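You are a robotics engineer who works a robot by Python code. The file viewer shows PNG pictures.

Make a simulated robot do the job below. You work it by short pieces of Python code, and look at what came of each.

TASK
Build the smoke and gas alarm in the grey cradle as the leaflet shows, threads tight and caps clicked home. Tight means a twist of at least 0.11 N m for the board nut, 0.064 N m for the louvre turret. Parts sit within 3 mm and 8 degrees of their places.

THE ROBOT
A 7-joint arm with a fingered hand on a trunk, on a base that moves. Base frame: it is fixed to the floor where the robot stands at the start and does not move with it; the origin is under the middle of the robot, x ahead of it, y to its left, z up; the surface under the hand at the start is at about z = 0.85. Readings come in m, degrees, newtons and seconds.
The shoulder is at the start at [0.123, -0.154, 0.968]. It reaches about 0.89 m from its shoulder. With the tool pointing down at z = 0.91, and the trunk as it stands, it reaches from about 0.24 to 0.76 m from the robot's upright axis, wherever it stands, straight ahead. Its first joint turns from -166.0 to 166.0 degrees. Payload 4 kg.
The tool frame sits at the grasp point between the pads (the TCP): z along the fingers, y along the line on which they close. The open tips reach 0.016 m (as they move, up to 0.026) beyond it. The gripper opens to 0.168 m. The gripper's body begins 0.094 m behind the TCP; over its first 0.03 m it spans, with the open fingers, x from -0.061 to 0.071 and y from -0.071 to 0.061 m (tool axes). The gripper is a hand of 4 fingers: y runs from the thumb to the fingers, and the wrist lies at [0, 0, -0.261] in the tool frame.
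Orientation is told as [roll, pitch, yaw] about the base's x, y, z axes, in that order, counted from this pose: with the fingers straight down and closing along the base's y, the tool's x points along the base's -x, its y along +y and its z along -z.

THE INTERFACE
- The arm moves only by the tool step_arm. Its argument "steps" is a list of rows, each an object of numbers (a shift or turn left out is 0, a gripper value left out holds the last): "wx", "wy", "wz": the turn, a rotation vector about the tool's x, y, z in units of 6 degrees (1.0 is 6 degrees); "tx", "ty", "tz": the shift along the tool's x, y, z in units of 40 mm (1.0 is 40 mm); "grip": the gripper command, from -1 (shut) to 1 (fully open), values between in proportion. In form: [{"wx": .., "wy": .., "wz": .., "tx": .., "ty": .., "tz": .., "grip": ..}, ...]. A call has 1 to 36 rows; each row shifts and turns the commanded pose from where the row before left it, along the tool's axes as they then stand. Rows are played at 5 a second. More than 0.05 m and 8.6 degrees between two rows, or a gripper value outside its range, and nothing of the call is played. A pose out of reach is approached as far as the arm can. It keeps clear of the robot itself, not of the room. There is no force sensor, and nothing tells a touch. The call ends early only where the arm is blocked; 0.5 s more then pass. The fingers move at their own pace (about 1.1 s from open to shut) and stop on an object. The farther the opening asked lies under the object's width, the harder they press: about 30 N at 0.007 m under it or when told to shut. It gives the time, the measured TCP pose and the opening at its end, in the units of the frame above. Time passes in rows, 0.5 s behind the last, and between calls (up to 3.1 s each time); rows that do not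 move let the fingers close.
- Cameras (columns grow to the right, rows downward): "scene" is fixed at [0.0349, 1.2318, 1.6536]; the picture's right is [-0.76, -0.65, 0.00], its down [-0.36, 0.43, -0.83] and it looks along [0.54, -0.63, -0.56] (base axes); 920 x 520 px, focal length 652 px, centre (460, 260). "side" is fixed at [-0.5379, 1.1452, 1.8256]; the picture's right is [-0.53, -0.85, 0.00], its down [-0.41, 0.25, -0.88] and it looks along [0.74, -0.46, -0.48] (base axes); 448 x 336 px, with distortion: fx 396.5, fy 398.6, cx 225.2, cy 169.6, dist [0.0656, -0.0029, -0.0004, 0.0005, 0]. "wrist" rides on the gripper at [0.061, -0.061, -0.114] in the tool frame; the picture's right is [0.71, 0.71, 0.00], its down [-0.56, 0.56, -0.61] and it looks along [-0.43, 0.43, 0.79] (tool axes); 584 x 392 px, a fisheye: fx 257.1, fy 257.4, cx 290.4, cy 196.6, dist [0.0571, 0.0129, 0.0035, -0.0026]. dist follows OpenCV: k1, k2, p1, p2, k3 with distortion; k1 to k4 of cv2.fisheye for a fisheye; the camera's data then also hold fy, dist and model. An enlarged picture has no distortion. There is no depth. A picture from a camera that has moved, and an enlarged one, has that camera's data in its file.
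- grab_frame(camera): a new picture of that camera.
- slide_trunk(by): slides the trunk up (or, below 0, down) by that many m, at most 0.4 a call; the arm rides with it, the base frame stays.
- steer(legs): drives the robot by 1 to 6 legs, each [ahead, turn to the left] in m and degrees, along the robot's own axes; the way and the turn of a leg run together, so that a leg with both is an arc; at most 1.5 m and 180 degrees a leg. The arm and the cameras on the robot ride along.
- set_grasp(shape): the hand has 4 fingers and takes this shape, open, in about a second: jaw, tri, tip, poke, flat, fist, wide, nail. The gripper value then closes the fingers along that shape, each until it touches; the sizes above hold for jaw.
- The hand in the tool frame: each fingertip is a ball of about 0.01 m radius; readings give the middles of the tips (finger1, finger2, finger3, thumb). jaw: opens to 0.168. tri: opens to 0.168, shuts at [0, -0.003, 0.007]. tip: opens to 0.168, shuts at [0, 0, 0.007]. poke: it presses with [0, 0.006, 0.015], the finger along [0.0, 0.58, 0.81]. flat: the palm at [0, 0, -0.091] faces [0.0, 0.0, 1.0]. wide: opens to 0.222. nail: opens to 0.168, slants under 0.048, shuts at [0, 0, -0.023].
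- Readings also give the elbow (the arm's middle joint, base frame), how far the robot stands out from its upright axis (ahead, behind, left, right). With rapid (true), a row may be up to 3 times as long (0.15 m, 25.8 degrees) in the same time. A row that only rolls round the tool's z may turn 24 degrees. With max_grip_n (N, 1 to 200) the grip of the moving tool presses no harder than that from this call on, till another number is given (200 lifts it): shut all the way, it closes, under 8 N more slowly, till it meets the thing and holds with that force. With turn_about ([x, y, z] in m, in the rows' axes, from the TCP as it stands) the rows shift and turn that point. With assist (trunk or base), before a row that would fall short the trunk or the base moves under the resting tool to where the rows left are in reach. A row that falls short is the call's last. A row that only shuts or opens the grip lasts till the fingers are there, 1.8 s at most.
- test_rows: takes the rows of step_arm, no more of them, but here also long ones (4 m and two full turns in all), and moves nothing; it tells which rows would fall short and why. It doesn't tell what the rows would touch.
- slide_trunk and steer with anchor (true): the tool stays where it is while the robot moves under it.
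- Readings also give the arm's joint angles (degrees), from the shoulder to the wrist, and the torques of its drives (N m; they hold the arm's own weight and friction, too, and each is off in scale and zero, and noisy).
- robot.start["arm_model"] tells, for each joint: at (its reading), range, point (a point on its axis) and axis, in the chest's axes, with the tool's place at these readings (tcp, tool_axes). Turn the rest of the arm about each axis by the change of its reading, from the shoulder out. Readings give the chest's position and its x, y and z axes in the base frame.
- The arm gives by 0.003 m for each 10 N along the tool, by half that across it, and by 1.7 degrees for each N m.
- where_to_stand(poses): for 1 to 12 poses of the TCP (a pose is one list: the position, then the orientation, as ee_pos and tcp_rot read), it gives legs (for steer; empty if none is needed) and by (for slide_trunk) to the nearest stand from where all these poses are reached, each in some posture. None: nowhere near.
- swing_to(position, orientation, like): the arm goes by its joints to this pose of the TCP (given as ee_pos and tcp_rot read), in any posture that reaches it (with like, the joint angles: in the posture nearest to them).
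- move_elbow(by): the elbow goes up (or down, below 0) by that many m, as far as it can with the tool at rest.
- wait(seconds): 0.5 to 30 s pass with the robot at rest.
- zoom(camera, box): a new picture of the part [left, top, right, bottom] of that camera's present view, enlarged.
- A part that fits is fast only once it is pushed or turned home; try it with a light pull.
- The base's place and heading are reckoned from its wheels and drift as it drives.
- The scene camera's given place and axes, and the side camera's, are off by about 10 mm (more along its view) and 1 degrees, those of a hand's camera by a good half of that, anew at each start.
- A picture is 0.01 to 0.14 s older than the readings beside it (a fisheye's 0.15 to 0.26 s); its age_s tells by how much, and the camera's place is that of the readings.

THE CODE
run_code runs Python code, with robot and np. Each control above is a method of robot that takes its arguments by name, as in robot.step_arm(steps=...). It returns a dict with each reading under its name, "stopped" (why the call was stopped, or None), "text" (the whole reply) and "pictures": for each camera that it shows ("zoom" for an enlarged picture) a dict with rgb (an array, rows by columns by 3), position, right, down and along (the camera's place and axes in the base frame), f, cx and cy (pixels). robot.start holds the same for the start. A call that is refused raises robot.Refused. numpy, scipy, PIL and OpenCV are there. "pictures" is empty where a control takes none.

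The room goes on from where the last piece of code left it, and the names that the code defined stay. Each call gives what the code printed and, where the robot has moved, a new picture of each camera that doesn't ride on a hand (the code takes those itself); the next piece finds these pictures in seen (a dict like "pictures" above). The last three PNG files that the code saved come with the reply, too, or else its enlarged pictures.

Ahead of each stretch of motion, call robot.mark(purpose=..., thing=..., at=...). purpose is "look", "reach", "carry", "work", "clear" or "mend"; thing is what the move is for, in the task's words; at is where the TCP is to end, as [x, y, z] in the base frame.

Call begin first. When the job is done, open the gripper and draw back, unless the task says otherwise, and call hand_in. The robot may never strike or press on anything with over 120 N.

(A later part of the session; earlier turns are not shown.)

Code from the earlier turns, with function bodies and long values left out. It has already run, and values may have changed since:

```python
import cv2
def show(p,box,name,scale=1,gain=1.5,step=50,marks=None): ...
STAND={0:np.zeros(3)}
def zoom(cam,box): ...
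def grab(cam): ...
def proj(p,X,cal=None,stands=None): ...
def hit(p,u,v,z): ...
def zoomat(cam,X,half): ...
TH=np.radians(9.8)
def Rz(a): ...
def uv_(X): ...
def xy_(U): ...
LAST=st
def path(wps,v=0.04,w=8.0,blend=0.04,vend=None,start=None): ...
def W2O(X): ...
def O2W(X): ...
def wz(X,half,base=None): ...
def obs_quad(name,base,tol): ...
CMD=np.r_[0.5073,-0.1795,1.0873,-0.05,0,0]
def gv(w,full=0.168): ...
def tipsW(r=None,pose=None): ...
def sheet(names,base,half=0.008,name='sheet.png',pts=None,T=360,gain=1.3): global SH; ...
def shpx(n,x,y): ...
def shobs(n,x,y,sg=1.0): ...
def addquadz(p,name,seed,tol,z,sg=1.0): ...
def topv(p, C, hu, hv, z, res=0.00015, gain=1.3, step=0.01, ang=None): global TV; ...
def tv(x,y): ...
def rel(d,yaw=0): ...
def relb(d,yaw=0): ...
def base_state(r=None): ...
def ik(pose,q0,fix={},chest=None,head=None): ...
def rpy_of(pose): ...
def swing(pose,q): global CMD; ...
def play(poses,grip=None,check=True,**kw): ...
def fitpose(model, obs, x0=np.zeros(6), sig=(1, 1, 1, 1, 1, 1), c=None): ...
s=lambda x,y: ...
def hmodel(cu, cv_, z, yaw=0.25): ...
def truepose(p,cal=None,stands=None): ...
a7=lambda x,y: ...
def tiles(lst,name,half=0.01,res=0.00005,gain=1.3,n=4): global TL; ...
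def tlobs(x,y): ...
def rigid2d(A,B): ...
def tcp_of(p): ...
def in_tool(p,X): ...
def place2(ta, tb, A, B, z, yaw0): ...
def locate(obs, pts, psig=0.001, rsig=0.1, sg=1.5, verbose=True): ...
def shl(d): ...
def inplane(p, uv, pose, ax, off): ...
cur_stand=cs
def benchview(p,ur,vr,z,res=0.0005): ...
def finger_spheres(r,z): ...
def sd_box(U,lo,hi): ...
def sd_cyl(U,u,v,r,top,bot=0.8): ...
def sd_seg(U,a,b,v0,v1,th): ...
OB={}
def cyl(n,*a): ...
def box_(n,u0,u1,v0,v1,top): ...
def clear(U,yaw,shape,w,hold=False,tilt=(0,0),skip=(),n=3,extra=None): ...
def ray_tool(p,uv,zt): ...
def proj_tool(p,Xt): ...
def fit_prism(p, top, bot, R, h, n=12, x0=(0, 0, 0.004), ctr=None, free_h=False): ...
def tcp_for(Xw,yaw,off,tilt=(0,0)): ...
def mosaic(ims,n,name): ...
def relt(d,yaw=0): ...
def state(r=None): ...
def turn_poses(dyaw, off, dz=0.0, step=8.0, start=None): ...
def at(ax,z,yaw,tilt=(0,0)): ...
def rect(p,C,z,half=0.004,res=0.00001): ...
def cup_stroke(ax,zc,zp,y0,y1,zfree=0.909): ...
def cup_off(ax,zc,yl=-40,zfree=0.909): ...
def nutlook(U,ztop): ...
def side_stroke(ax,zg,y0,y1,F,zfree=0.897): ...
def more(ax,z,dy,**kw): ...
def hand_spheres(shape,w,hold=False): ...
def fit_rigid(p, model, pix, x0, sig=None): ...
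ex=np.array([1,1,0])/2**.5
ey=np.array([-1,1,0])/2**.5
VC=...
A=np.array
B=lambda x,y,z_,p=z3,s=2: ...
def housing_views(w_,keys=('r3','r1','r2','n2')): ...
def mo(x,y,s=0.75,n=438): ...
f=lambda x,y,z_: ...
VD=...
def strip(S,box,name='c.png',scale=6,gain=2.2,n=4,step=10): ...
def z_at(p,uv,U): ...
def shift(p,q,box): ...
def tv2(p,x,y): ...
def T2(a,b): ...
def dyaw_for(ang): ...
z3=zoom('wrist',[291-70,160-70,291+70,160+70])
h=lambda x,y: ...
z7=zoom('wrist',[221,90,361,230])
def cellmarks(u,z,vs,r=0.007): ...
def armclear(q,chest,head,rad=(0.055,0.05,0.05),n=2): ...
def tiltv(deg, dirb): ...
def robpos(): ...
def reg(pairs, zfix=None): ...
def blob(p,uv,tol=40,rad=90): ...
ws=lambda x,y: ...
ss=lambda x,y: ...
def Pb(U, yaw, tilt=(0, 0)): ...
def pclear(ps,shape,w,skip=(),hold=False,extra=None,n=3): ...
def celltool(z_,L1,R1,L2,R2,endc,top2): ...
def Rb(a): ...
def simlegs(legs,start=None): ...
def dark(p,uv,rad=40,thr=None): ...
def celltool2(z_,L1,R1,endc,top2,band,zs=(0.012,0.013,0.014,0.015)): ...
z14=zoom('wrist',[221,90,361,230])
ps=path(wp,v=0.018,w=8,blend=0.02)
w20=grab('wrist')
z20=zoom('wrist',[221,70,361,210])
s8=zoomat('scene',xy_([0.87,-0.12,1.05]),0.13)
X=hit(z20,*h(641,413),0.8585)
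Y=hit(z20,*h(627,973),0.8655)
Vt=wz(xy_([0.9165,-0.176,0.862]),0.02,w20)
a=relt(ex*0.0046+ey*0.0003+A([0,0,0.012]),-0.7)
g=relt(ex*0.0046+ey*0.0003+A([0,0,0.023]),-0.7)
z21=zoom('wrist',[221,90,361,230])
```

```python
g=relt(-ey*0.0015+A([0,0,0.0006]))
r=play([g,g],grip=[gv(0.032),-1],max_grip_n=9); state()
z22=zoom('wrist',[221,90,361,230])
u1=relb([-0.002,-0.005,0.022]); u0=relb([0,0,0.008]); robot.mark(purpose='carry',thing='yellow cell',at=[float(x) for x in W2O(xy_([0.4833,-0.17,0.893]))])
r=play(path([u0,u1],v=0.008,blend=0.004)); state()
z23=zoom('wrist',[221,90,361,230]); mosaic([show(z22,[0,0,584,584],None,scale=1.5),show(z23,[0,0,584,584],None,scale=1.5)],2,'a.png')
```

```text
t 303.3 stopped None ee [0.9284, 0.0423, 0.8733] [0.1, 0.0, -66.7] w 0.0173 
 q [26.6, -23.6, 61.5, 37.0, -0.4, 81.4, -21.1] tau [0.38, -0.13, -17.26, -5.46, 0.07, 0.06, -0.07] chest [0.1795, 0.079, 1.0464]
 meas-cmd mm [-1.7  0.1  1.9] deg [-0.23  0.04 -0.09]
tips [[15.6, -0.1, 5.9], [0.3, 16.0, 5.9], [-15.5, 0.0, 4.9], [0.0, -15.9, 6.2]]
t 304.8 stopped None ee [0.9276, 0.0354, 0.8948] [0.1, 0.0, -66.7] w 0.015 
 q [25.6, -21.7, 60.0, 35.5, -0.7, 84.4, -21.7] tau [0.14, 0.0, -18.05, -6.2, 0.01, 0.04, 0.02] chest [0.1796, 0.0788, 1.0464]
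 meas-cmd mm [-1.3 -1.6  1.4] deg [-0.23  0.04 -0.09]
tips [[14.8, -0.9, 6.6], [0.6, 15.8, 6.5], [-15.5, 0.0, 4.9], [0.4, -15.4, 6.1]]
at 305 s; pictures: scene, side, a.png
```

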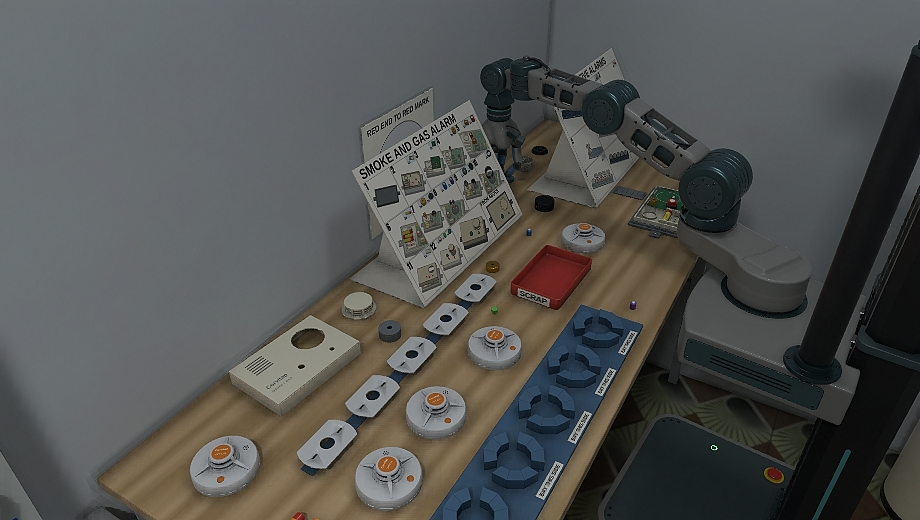

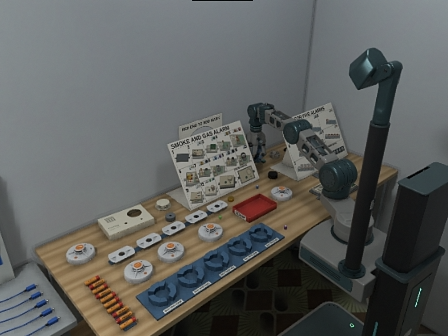

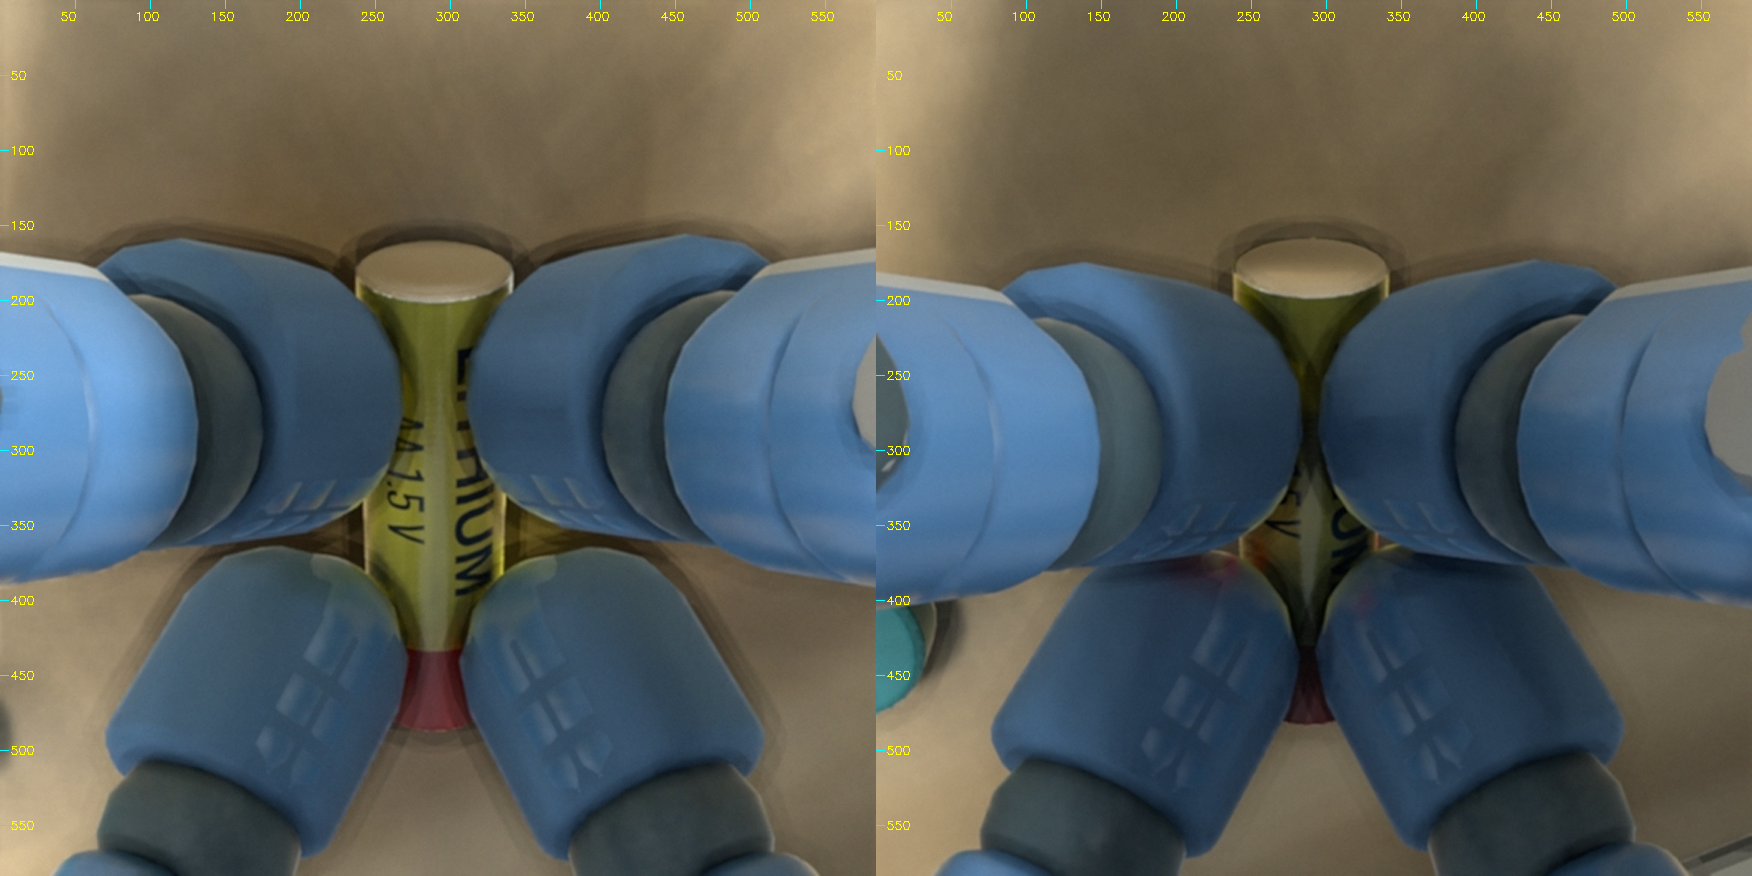

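```python
OB.pop('C3',None); yw=CMD[3]+np.degrees(STAND[cur_stand][2])
wp=[Pb([0.90,-0.124,0.908],yw),Pb([0.862,-0.122,0.918],yw),Pb([0.82,-0.091,0.925],yw),Pb([0.775,-0.074,0.932],yw),Pb([0.70,-0.065,0.94],yw)]
ps=path(wp,v=0.022,w=8,blend=0.02); print(len(ps),pclear(ps,'jaw',0.012,n=4))
r=play(ps); state()
z24=zoom('wrist',[221,90,361,230]); mosaic([show(z23,[200,130,400,520],None,scale=2.5),show(z24,[200,130,400,520],None,scale=2.5)],2,'a.png')
```

```text
13 [(11.3, 'L1', 'palm', 0), (19.6, 'L2', 'palm', 5), (34.4, 'lab', 'th9', 5), (36.8, 'teal', 'f37', 0)]
t 307.8 stopped None ee [0.6998, 0.049, 0.9397] [0.1, 0.0, -66.7] w 0.0152 
 q [60.8, -71.5, 16.1, 99.0, -0.1, 64.8, -7.8] tau [-0.17, 0.52, -10.94, -6.29, -0.14, 0.09, 0.02] chest [0.1792, 0.0785, 1.0483]
 meas-cmd mm [-0.9  0.5 -0.3] deg [-0.23  0.04 -0.09]
tips [[14.8, -0.9, 6.6], [0.6, 15.8, 6.5], [-15.5, 0.0, 4.9], [0.4, -15.4, 6.1]]
at 308 s; pictures: scene, side, a.png
```

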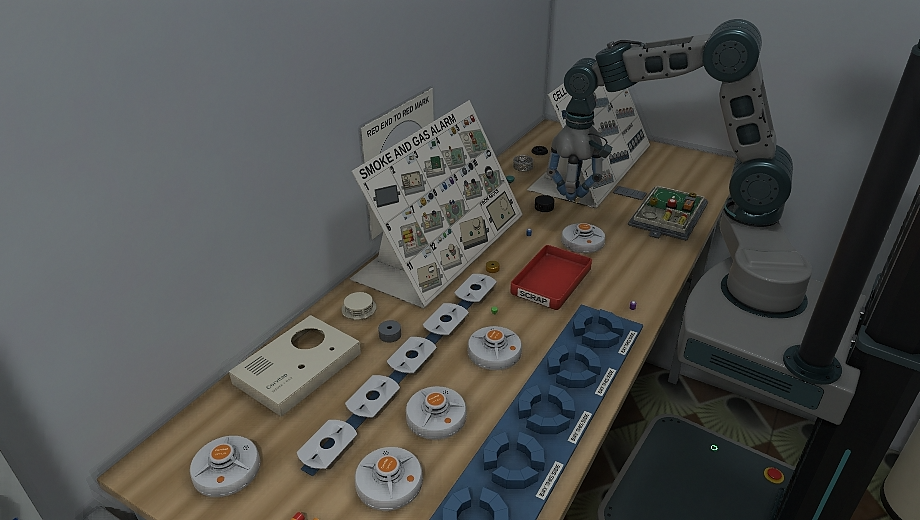

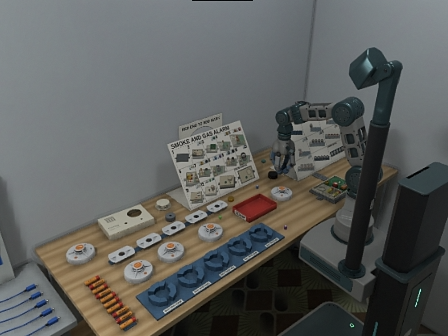

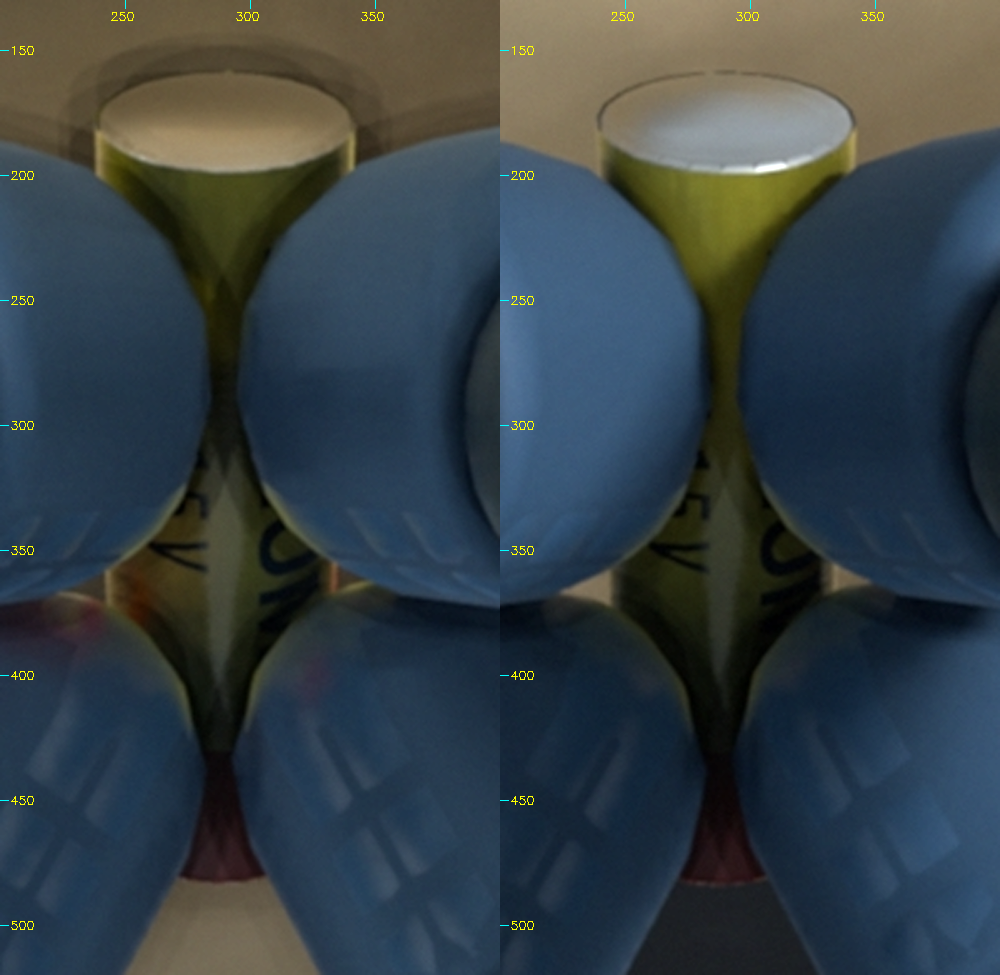

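```python
wp=[Pb([0.60,-0.09,0.945],-35),Pb([0.50,-0.16,0.94],45),Pb([0.4833,-0.1698,0.93],55.4),Pb([0.4833,-0.1698,0.911],55.4)]
ps=path(wp,v=0.028,w=8.3,blend=0.02); print(len(ps),pclear(ps,'jaw',0.012,n=4))
r=play(ps); state()
w25=grab('wrist'); z25=zoom('wrist',[221,90,361,230]); show(z25,[0,0,584,584],'a.png',scale=2)
```

```text
17 [(14.8, 'C1', 'f39', 16), (14.8, 'C2s', 'f19', 16), (19.9, 'bayL', 'f38', 16), (19.9, 'bayR', 'f18', 16)]
t 311.6 stopped None ee [0.5015, -0.0901, 0.9106] [0.0, -0.1, 54.2] w 0.0152 
 q [89.0, -82.2, -9.5, 135.7, -0.2, 53.7, -145.9] tau [-0.06, -0.29, -5.03, -5.3, 0.06, -0.12, 0.02] chest [0.1792, 0.0784, 1.0483]
 meas-cmd mm [-1.1 -1.8 -0.4] deg [-0.23  0.08 -0.06]
tips [[14.8, -0.9, 6.6], [0.6, 15.8, 6.5], [-15.5, 0.0, 4.9], [0.4, -15.4, 6.1]]
at 312 s; pictures: scene, side, a.png
```

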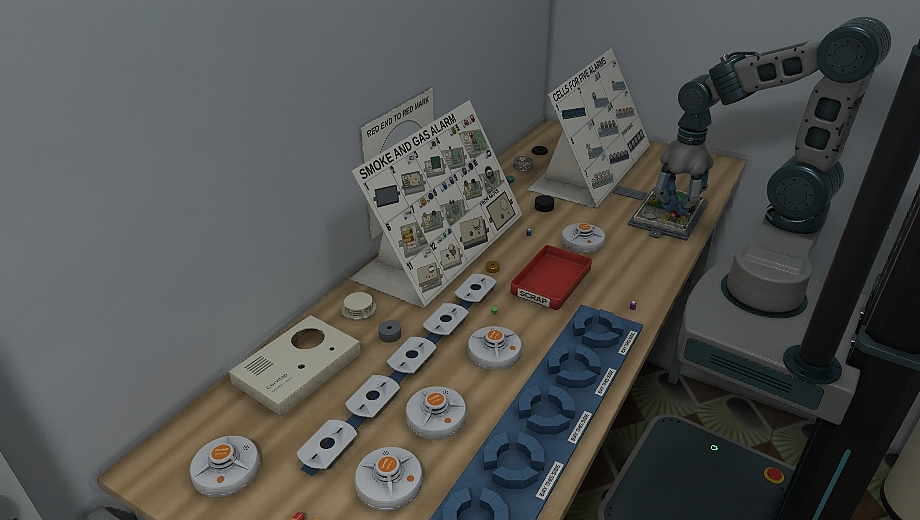

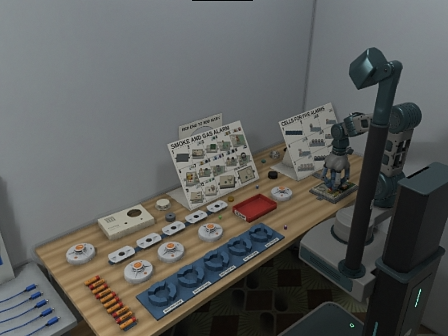

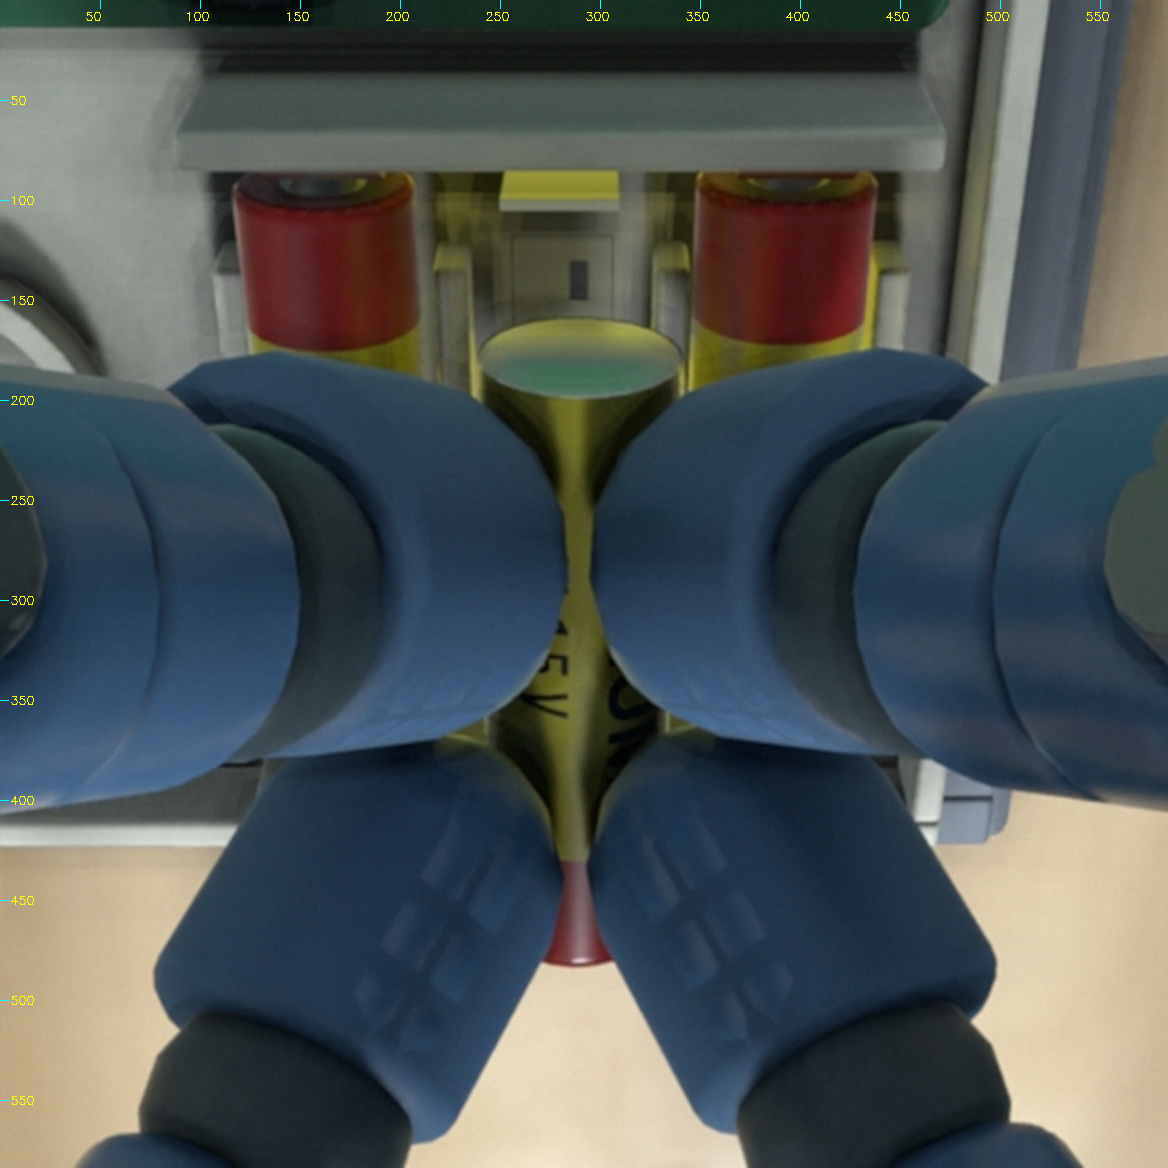

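```python
t,R=tcp_of(z25); print('tcp',uv_(t).round(4),'cmd',uv_(O2W(CMD[:3])).round(4))
for n,px,z in [('spr L',h(501,205),0.880),('spr R',h(619,205),0.880),('wallL',h(177,168),0.882),('wallR',h(944,168),0.882)]: print(n,uv_(hit(z25,*px,z)).round(4))
c=ray_tool(z25,h(581,358),0.0143); print('cell - end',c.round(4),uv_(t+R@c).round(4), 'dir',uv_(R@ey).round(4))
c=ray_tool(z25,h(576,966),0.0073); print('cell + shoulder',c.round(4),uv_(t+R@c).round(4))
for n,px,z in [('wallL',h(745,217),0.882)]: print('z3',uv_(hit(z3,*px,z)).round(4))
print('z14',uv_(hit(z14,*h(429,196),0.882)).round(4),uv_(hit(z14,*h(1090,843),0.882)).round(4))
print('z7',uv_(hit(z7,*h(92,748),0.882)).round(4),uv_(hit(z7,*h(680,748),0.882)).round(4))
```

```text
tcp [ 0.4811 -0.1698  0.9116] cmd [ 0.4833 -0.1698  0.911 ]
spr L [ 0.4869 -0.1977  0.88  ]
spr R [ 0.4783 -0.1978  0.88  ]
wallL [ 0.5098 -0.2009  0.882 ]
wallR [ 0.4554 -0.2011  0.882 ]
cell - end [ 0.0168 -0.0165  0.0143] [ 0.4811 -0.1933  0.8972] dir [-0.0055  1.      0.0019]
cell + shoulder [-0.0171  0.0167  0.0073] [ 0.4813 -0.1459  0.9043]
z3 [ 0.5114 -0.1409  0.882 ]
z14 [ 0.4556 -0.1406  0.882 ] [ 0.5109 -0.199   0.882 ]
z7 [ 0.4555 -0.197   0.882 ] [ 0.5111 -0.1973  0.882 ]
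at 312 s; pictures: none, as the robot has not moved
```

```python
a=relb([0.0014,-0.0023,-0.006]); b=relb([0.0014,-0.0023,-0.0175]); robot.mark(purpose='work',thing='yellow cell',at=[float(x) for x in b[:3]])
r=play(path([a,b],v=0.0035,blend=0.003)); state()
z26=zoom('wrist',[221,90,361,230]); show(z26,[0,0,584,584],'a.png',scale=2)
s6=zoomat('scene',xy_([0.48,-0.17,0.88]),0.03); show(s6,[200,50,720,450],'b.png',scale=2,gain=1.3)
```

```text
t 313.3 stopped None ee [0.5028, -0.0892, 0.8947] [0.0, -0.2, 54.0] w 0.0152 
 q [88.5, -81.4, -6.9, 137.1, -0.2, 49.7, -146.2] tau [0.45, 0.77, -5.52, -5.45, 0.66, -0.35, -0.02] chest [0.179, 0.0787, 1.0483]
 meas-cmd mm [-1.6  1.2  1.2] deg [-0.43  0.16 -0.12]
tips [[14.8, -0.9, 6.6], [0.6, 15.8, 6.5], [-15.5, 0.0, 4.9], [0.4, -15.4, 6.1]]
at 313 s; pictures: scene, side, a.png, b.png
```

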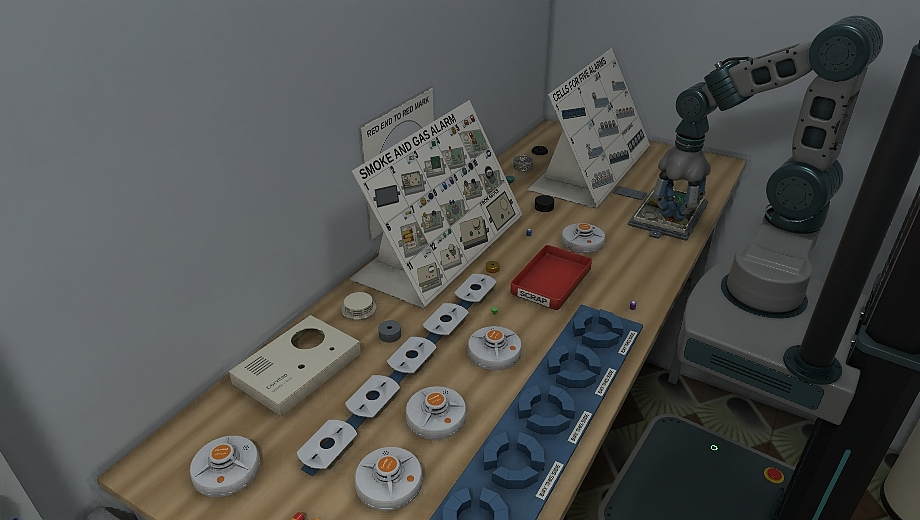

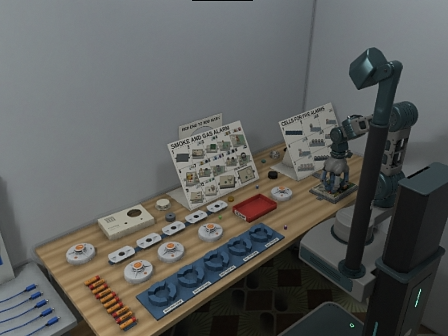

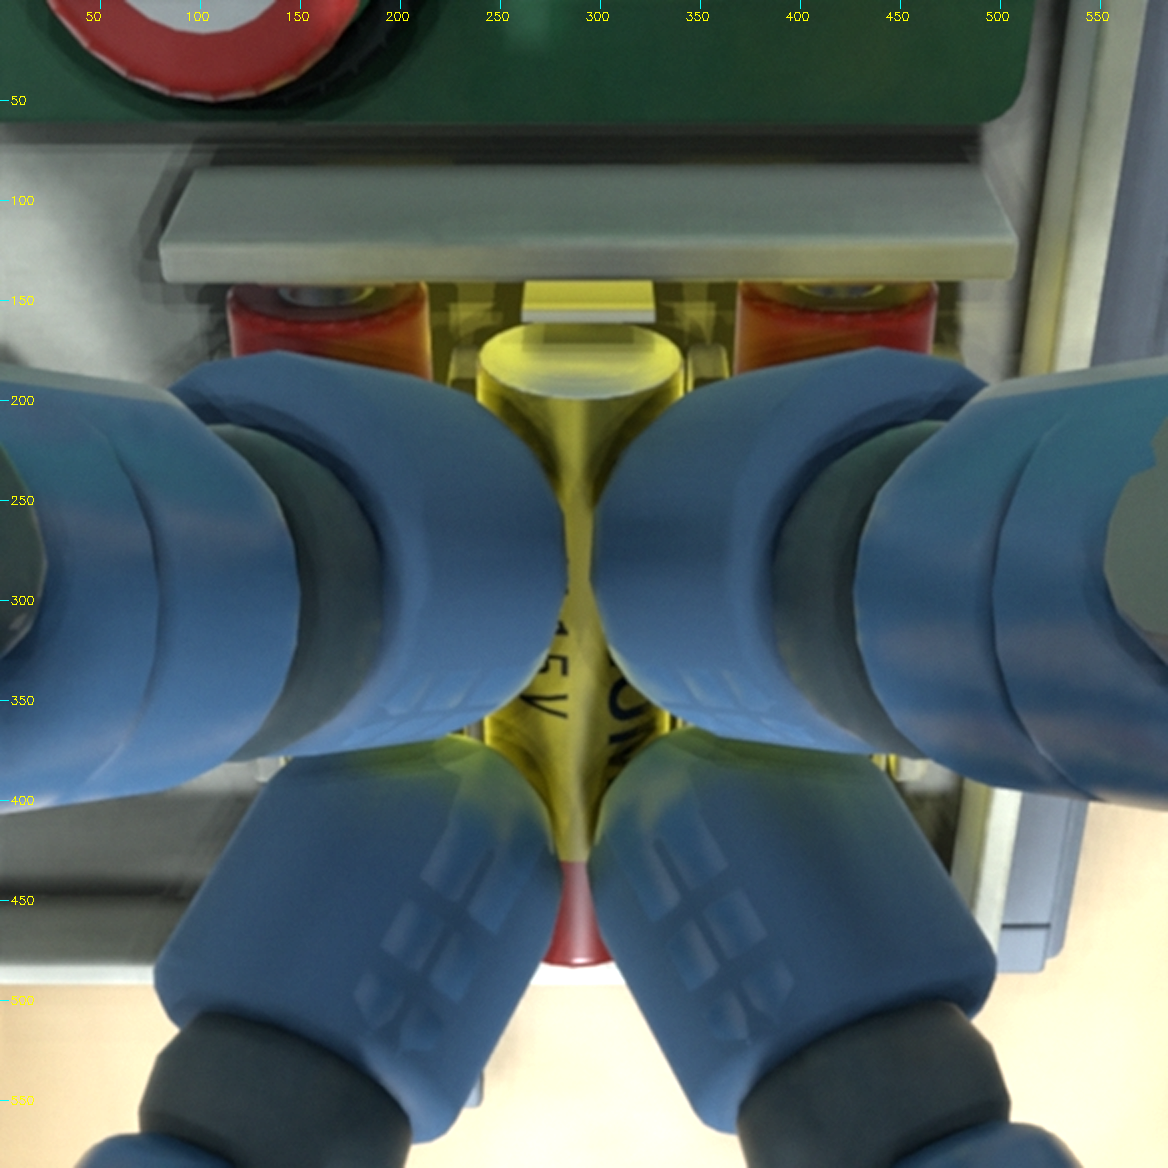

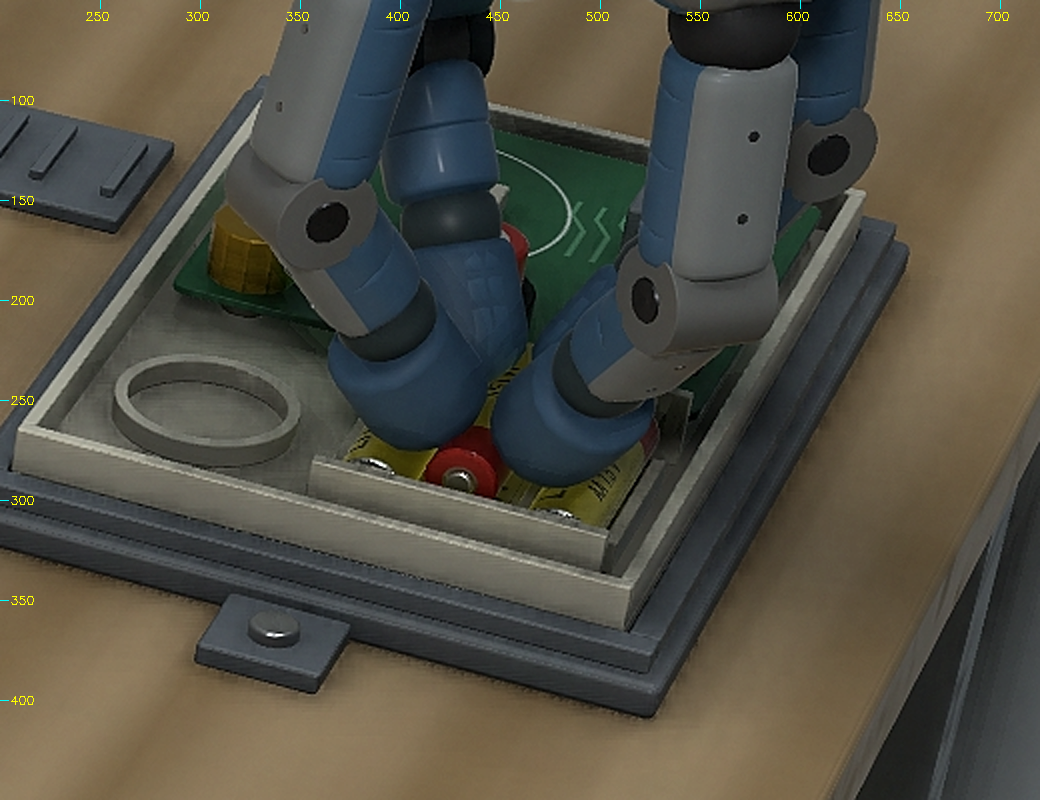

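```python
b=relb([-0.0003,0.0006,-0.0045]); robot.mark(purpose='work',thing='yellow cell',at=[float(x) for x in b[:3]])
r=play(path([b],v=0.002)); state()
z27=zoom('wrist',[221,90,361,230]); show(z27,[0,0,584,584],'a.png',scale=2)
s6=zoomat('scene',xy_([0.48,-0.17,0.88]),0.03); show(s6,[300,150,600,400],'b.png',scale=3,gain=1.3)
```

```text
t 314.4 stopped None ee [0.5042, -0.0897, 0.8916] [-0.2, -0.1, 54.0] w 0.0152 
 q [88.4, -81.6, -6.9, 137.5, 0.0, 49.2, -145.9] tau [-0.16, 0.09, -2.51, -2.4, 0.17, -0.41, 0.0] chest [0.1782, 0.0797, 1.0466]
 meas-cmd mm [0.2 0.1 2.6] deg [-0.43 -0.04 -0.22]
tips [[14.8, -0.9, 6.6], [0.6, 15.8, 6.5], [-15.5, 0.0, 4.9], [0.4, -15.4, 6.1]]
at 314 s; pictures: scene, side, a.png, b.png
```

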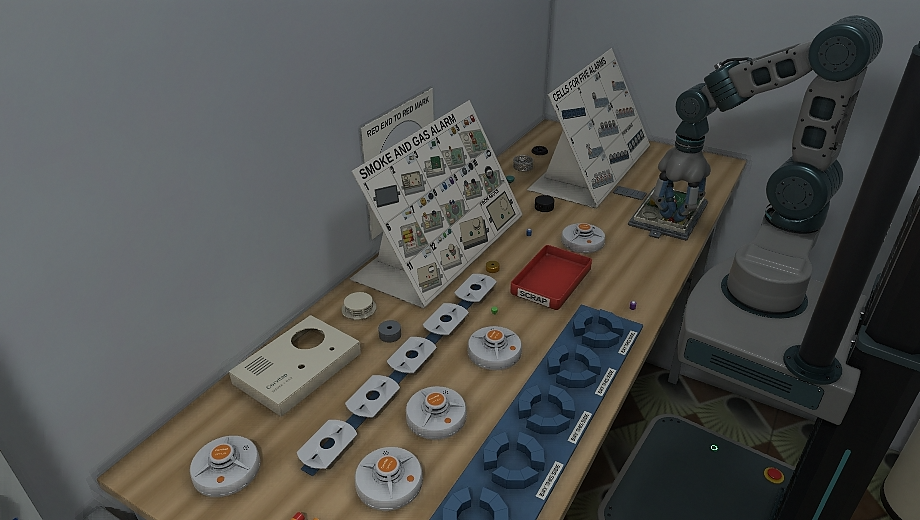

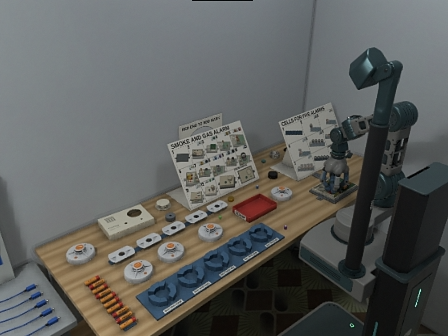

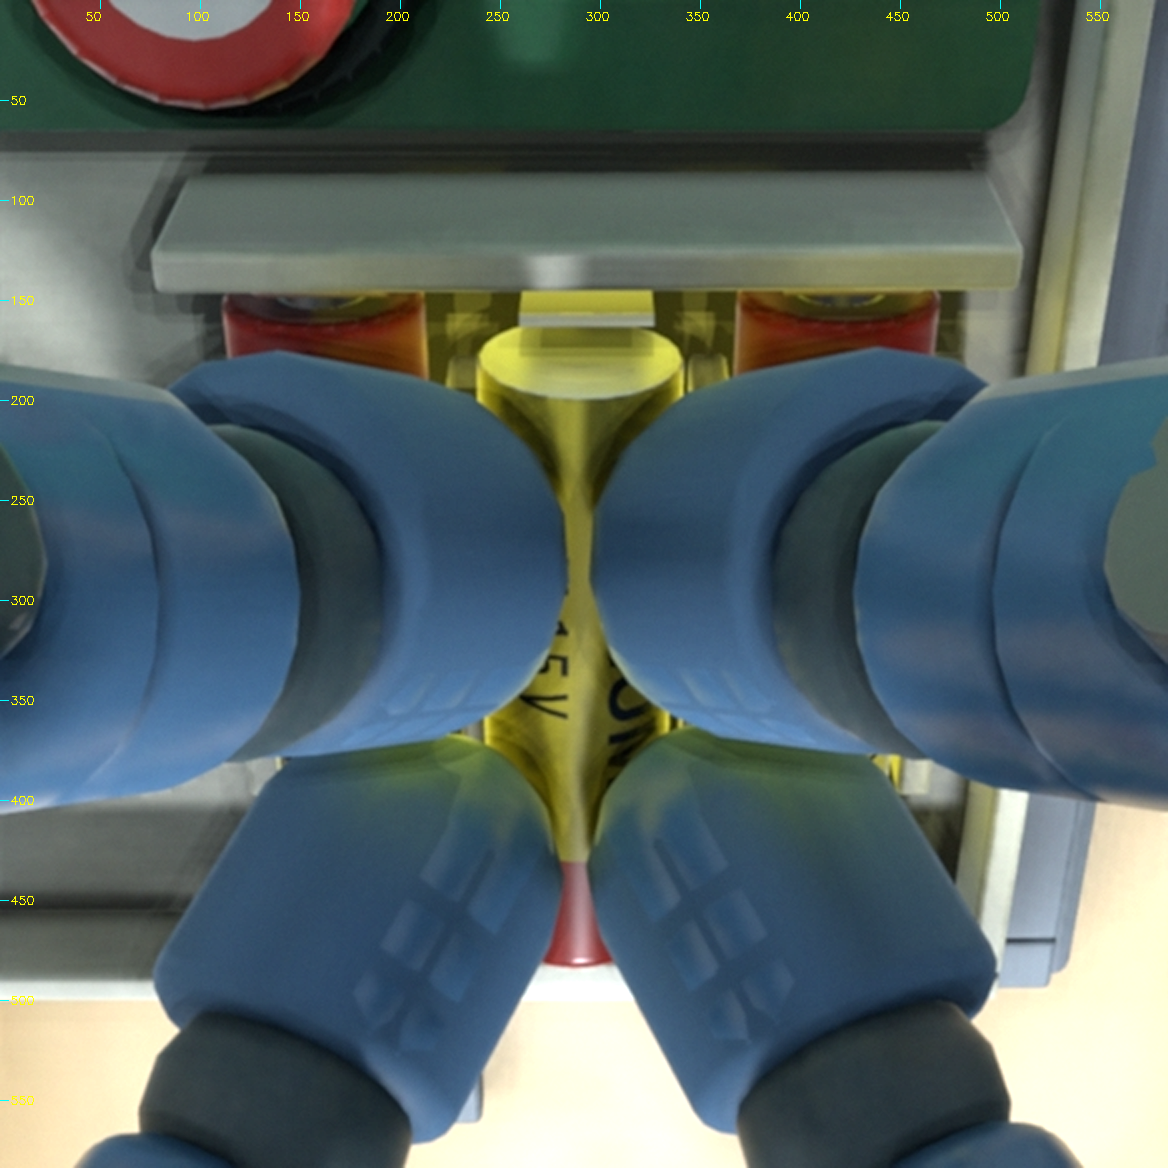

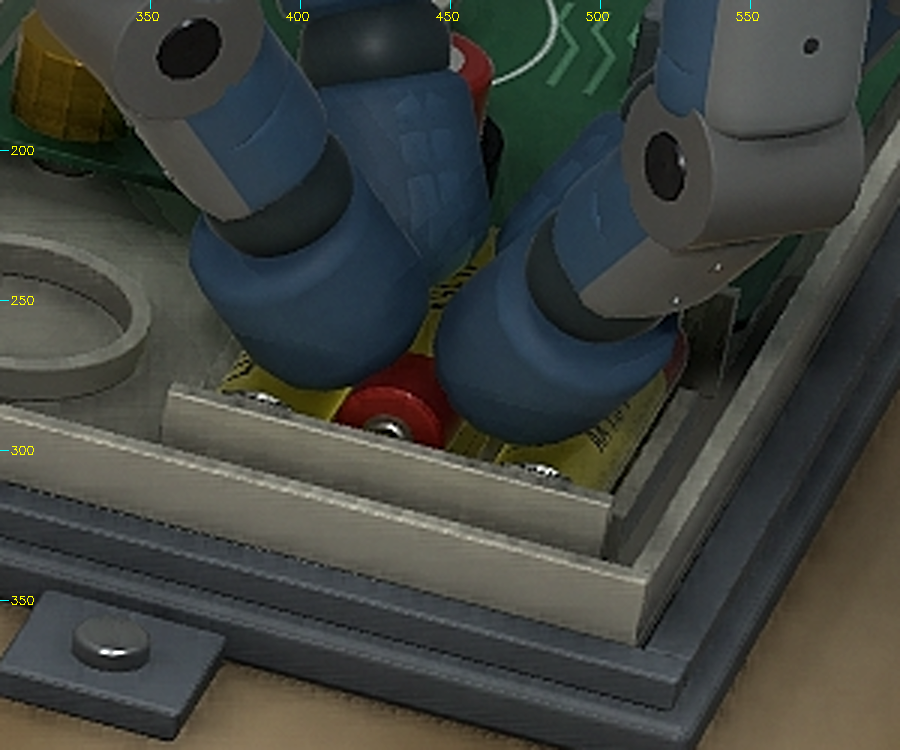

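```python
print(CMD[2])
p1=relb([0,0,0.0035]); p2=relb([0,0,0.006]); p3=relb([0,0,0.011]); p4=relb([0,0,0.0145])
robot.mark(purpose='clear',thing='yellow cell',at=[float(x) for x in p4[:3]])
r=play([p1,p1,p2,p3,p4,p4],grip=[gv(0.024)]*5+[gv(0.001)],max_grip_n=200); state()
z28=zoom('wrist',[221,90,361,230]); s6=zoomat('scene',xy_([0.48,-0.17,0.88]),0.03)
b=relb([0,0,-0.0145]); robot.mark(purpose='work',thing='yellow cell',at=[float(x) for x in b[:3]])
r=play(path([b],v=0.003)); state()
z29=zoom('wrist',[221,90,361,230]); mosaic([show(z28,[0,0,584,584],None,scale=1.5),show(z29,[0,0,584,584],None,scale=1.5)],2,'a.png')
s7=zoomat('scene',xy_([0.48,-0.17,0.88]),0.03); mosaic([show(s,[300,150,600,400],None,scale=3,gain=1.3) for s in (s6,s7)],2,'b.png')
```

```text
0.8890000000000001
t 317.1 stopped None ee [0.5035, -0.0903, 0.9034] [-0.1, -0.1, 54.1] w 0.0001 
 q [88.4, -81.4, -8.4, 136.4, -0.1, 51.8, -146.1] tau [0.22, 0.0, -5.51, -5.34, -0.03, -0.07, 0.0] chest [0.1787, 0.0794, 1.0464]
 meas-cmd mm [-0.5 -0.5 -0.1] deg [-0.33  0.02 -0.14]
tips [[9.9, 0.4, 7.4], [0.5, 8.4, 6.6], [-9.8, -0.3, 6.5], [0.4, -8.7, 6.7]]
t 318.6 stopped None ee [0.5036, -0.09, 0.8938] [-0.3, -0.1, 54.2] w 0.0001 
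 q [88.1, -81.2, -7.2, 137.6, 0.1, 49.4, -146.1] tau [-0.34, -0.27, -1.94, -1.55, -0.02, -0.38, 0.04] chest [0.178, 0.0797, 1.0467]
 meas-cmd mm [-0.4 -0.2  4.8] deg [-0.23 -0.09 -0.3 ]
tips [[9.7, -0.5, 6.8], [0.5, 8.4, 6.6], [-8.6, 0.0, 7.2], [0.2, -7.8, 6.9]]
at 319 s; pictures: scene, side, a.png, b.png
```

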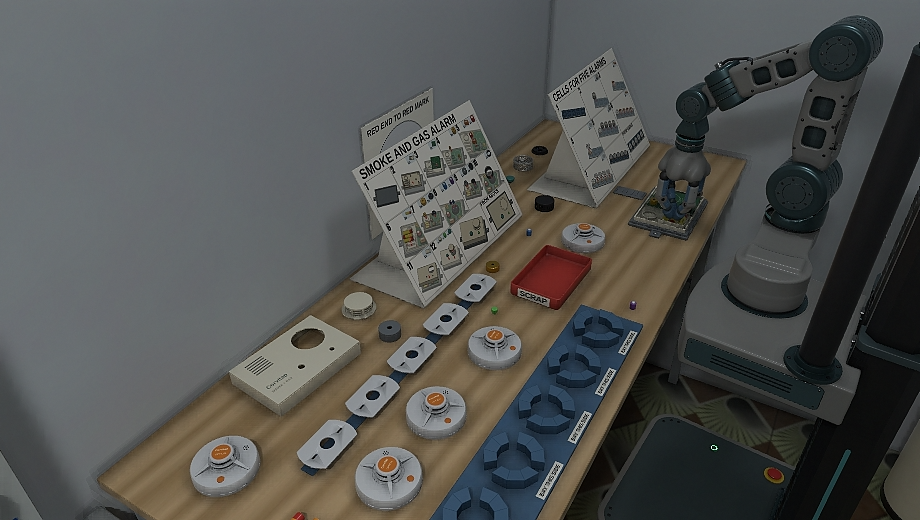

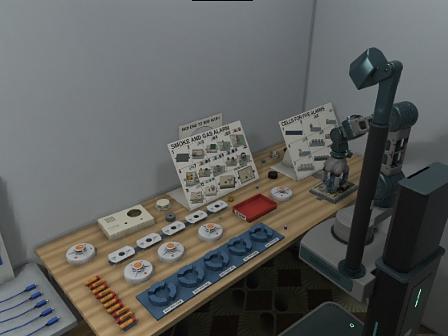

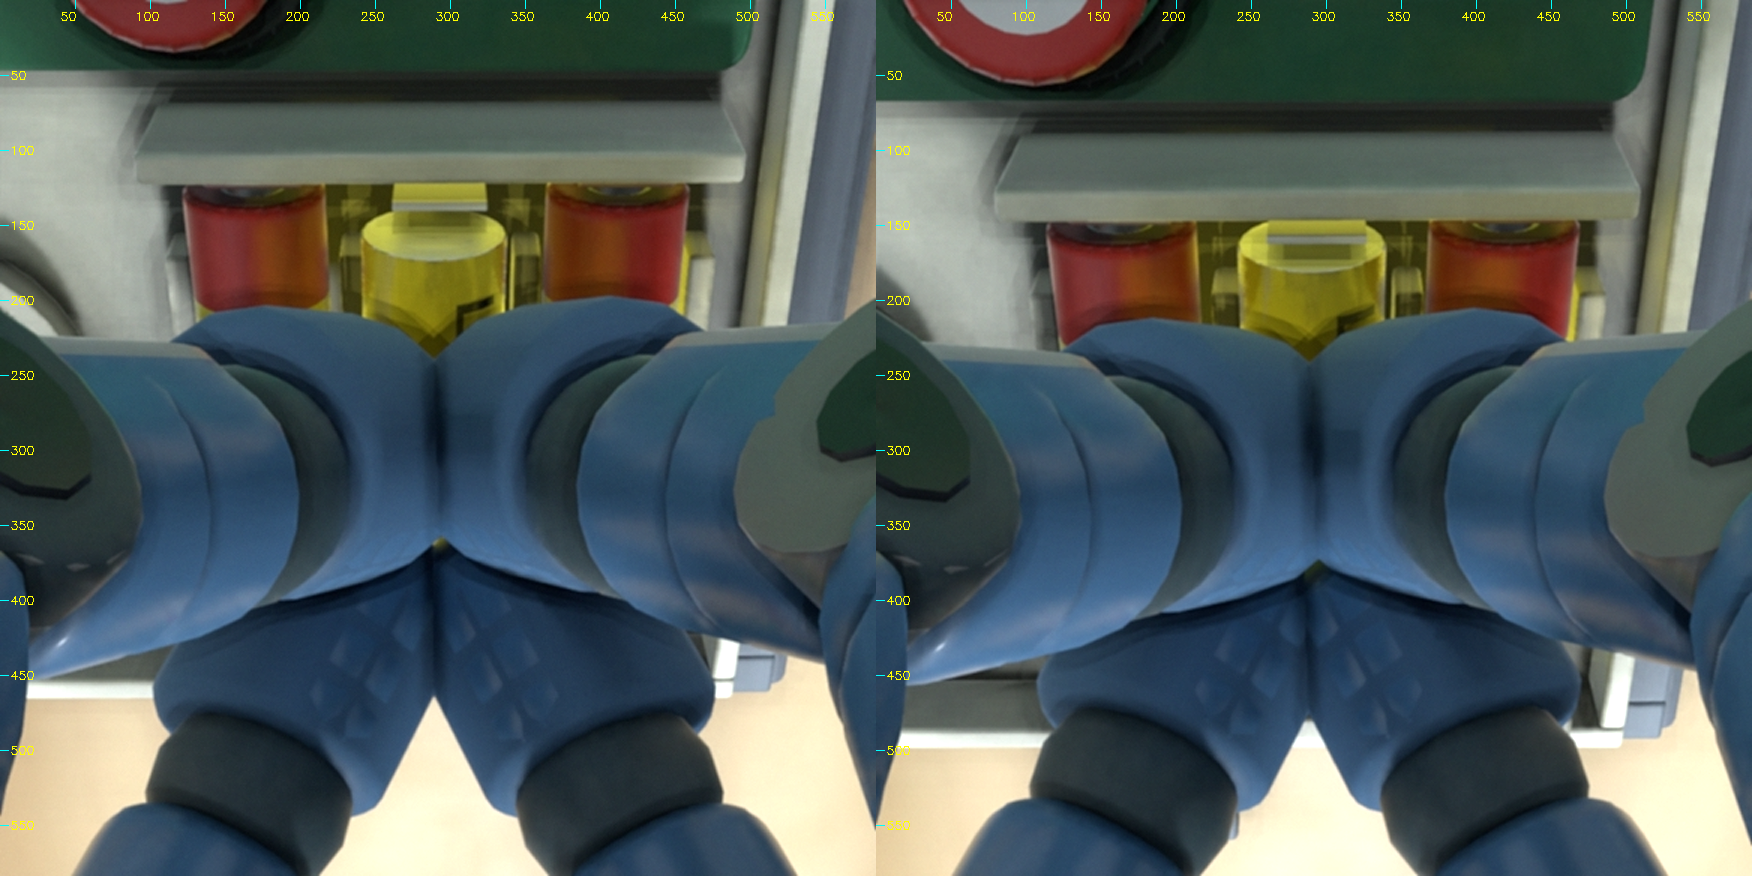

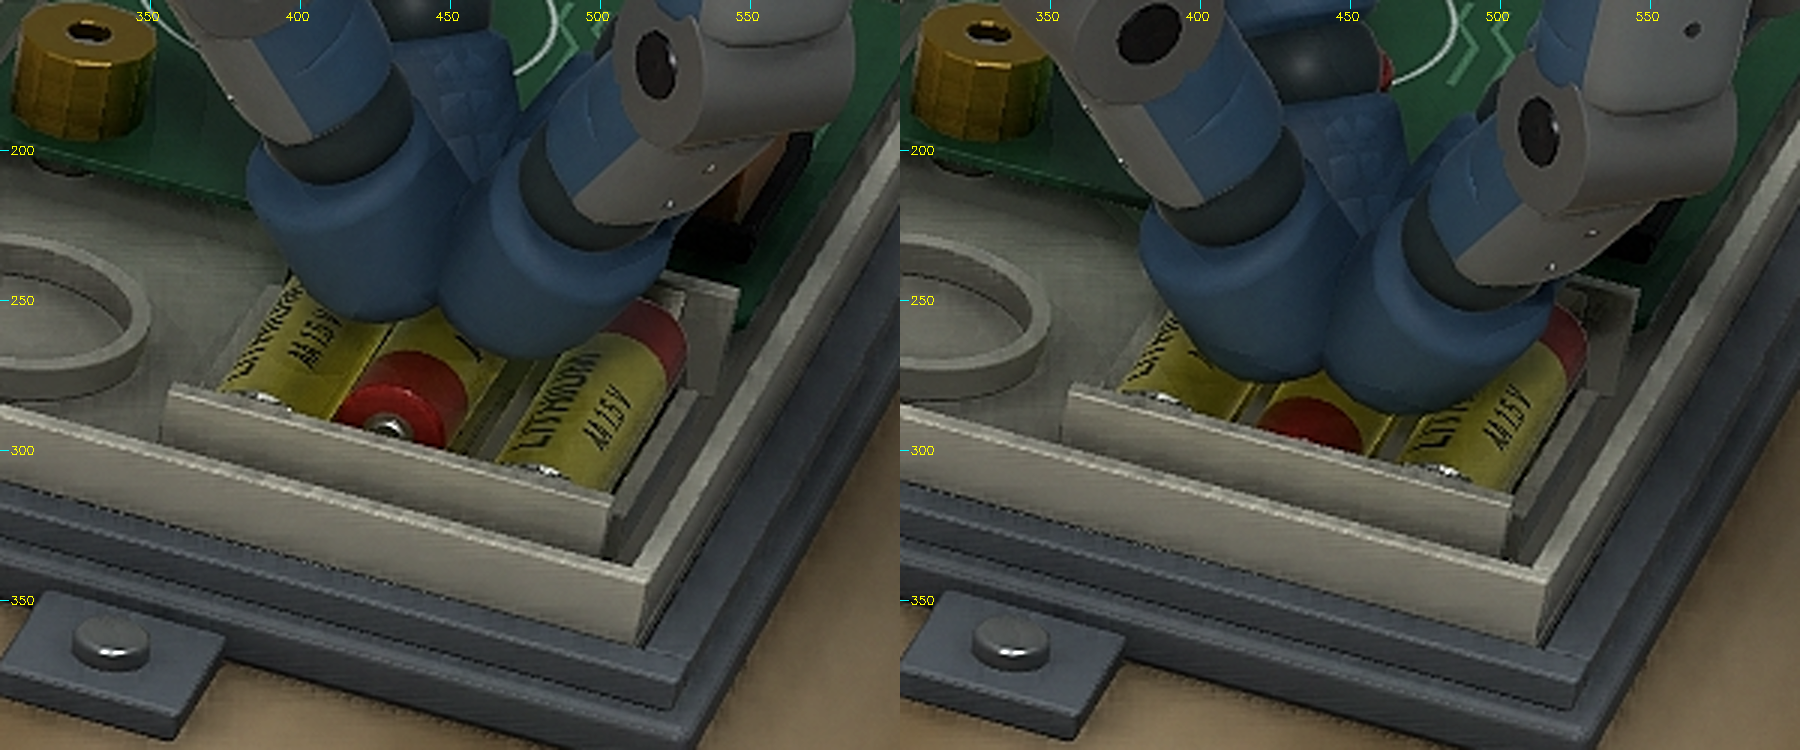

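```python
OB['C3s']=lambda U:sd_box(U,[0.476,-0.1935,0.8],[0.4904,-0.1445,0.8795])
def leafv(u0,u1,v0,v1,res=0.00012):
    # s along the sheet (m from its bottom), v left
    vs=np.arange(v1,v0,-res); ss_=np.arange(u1,u0,-res); V,S_=np.meshgrid(vs,ss_); e=A([0.15,0.259])/np.hypot(0.15,0.259)
    X=np.stack([0.813+S_*e[0],V,0.855+S_*e[1]],-1)@Rz(TH).T; c=X[X.shape[0]//2,X.shape[1]//2]
    p=zoomat('scene',c,0.06); q=proj(p,X).astype(np.float32); return np.clip(cv2.remap(p['rgb'],q[...,0],q[...,1],cv2.INTER_CUBIC)*1.45,0,255).astype(np.uint8)
mosaic([leafv(0.085,0.19,0.205,0.30,0.00016),leafv(0.085,0.19,0.125,0.22,0.00016),leafv(0.085,0.19,0.04,0.135,0.00016),leafv(0.085,0.19,-0.04,0.055,0.00016),leafv(0.0,0.105,0.285,0.38,0.00016),leafv(0.0,0.105,0.205,0.30,0.00016)],3,'a.png')
sp=zoomat('scene',xy_([0.768,0.196,0.86]),0.01); show(sp,[380,190,540,330],'b.png',scale=6,gain=1.5,step=20)
mosaic([show(VC['ring'],[0,0,584,584],None,scale=1.2),show(VD['ring'],[0,0,584,584],None,scale=1.2)],2,'c.png')
```

```text
at 319 s; pictures: a.png, b.png, c.png
```

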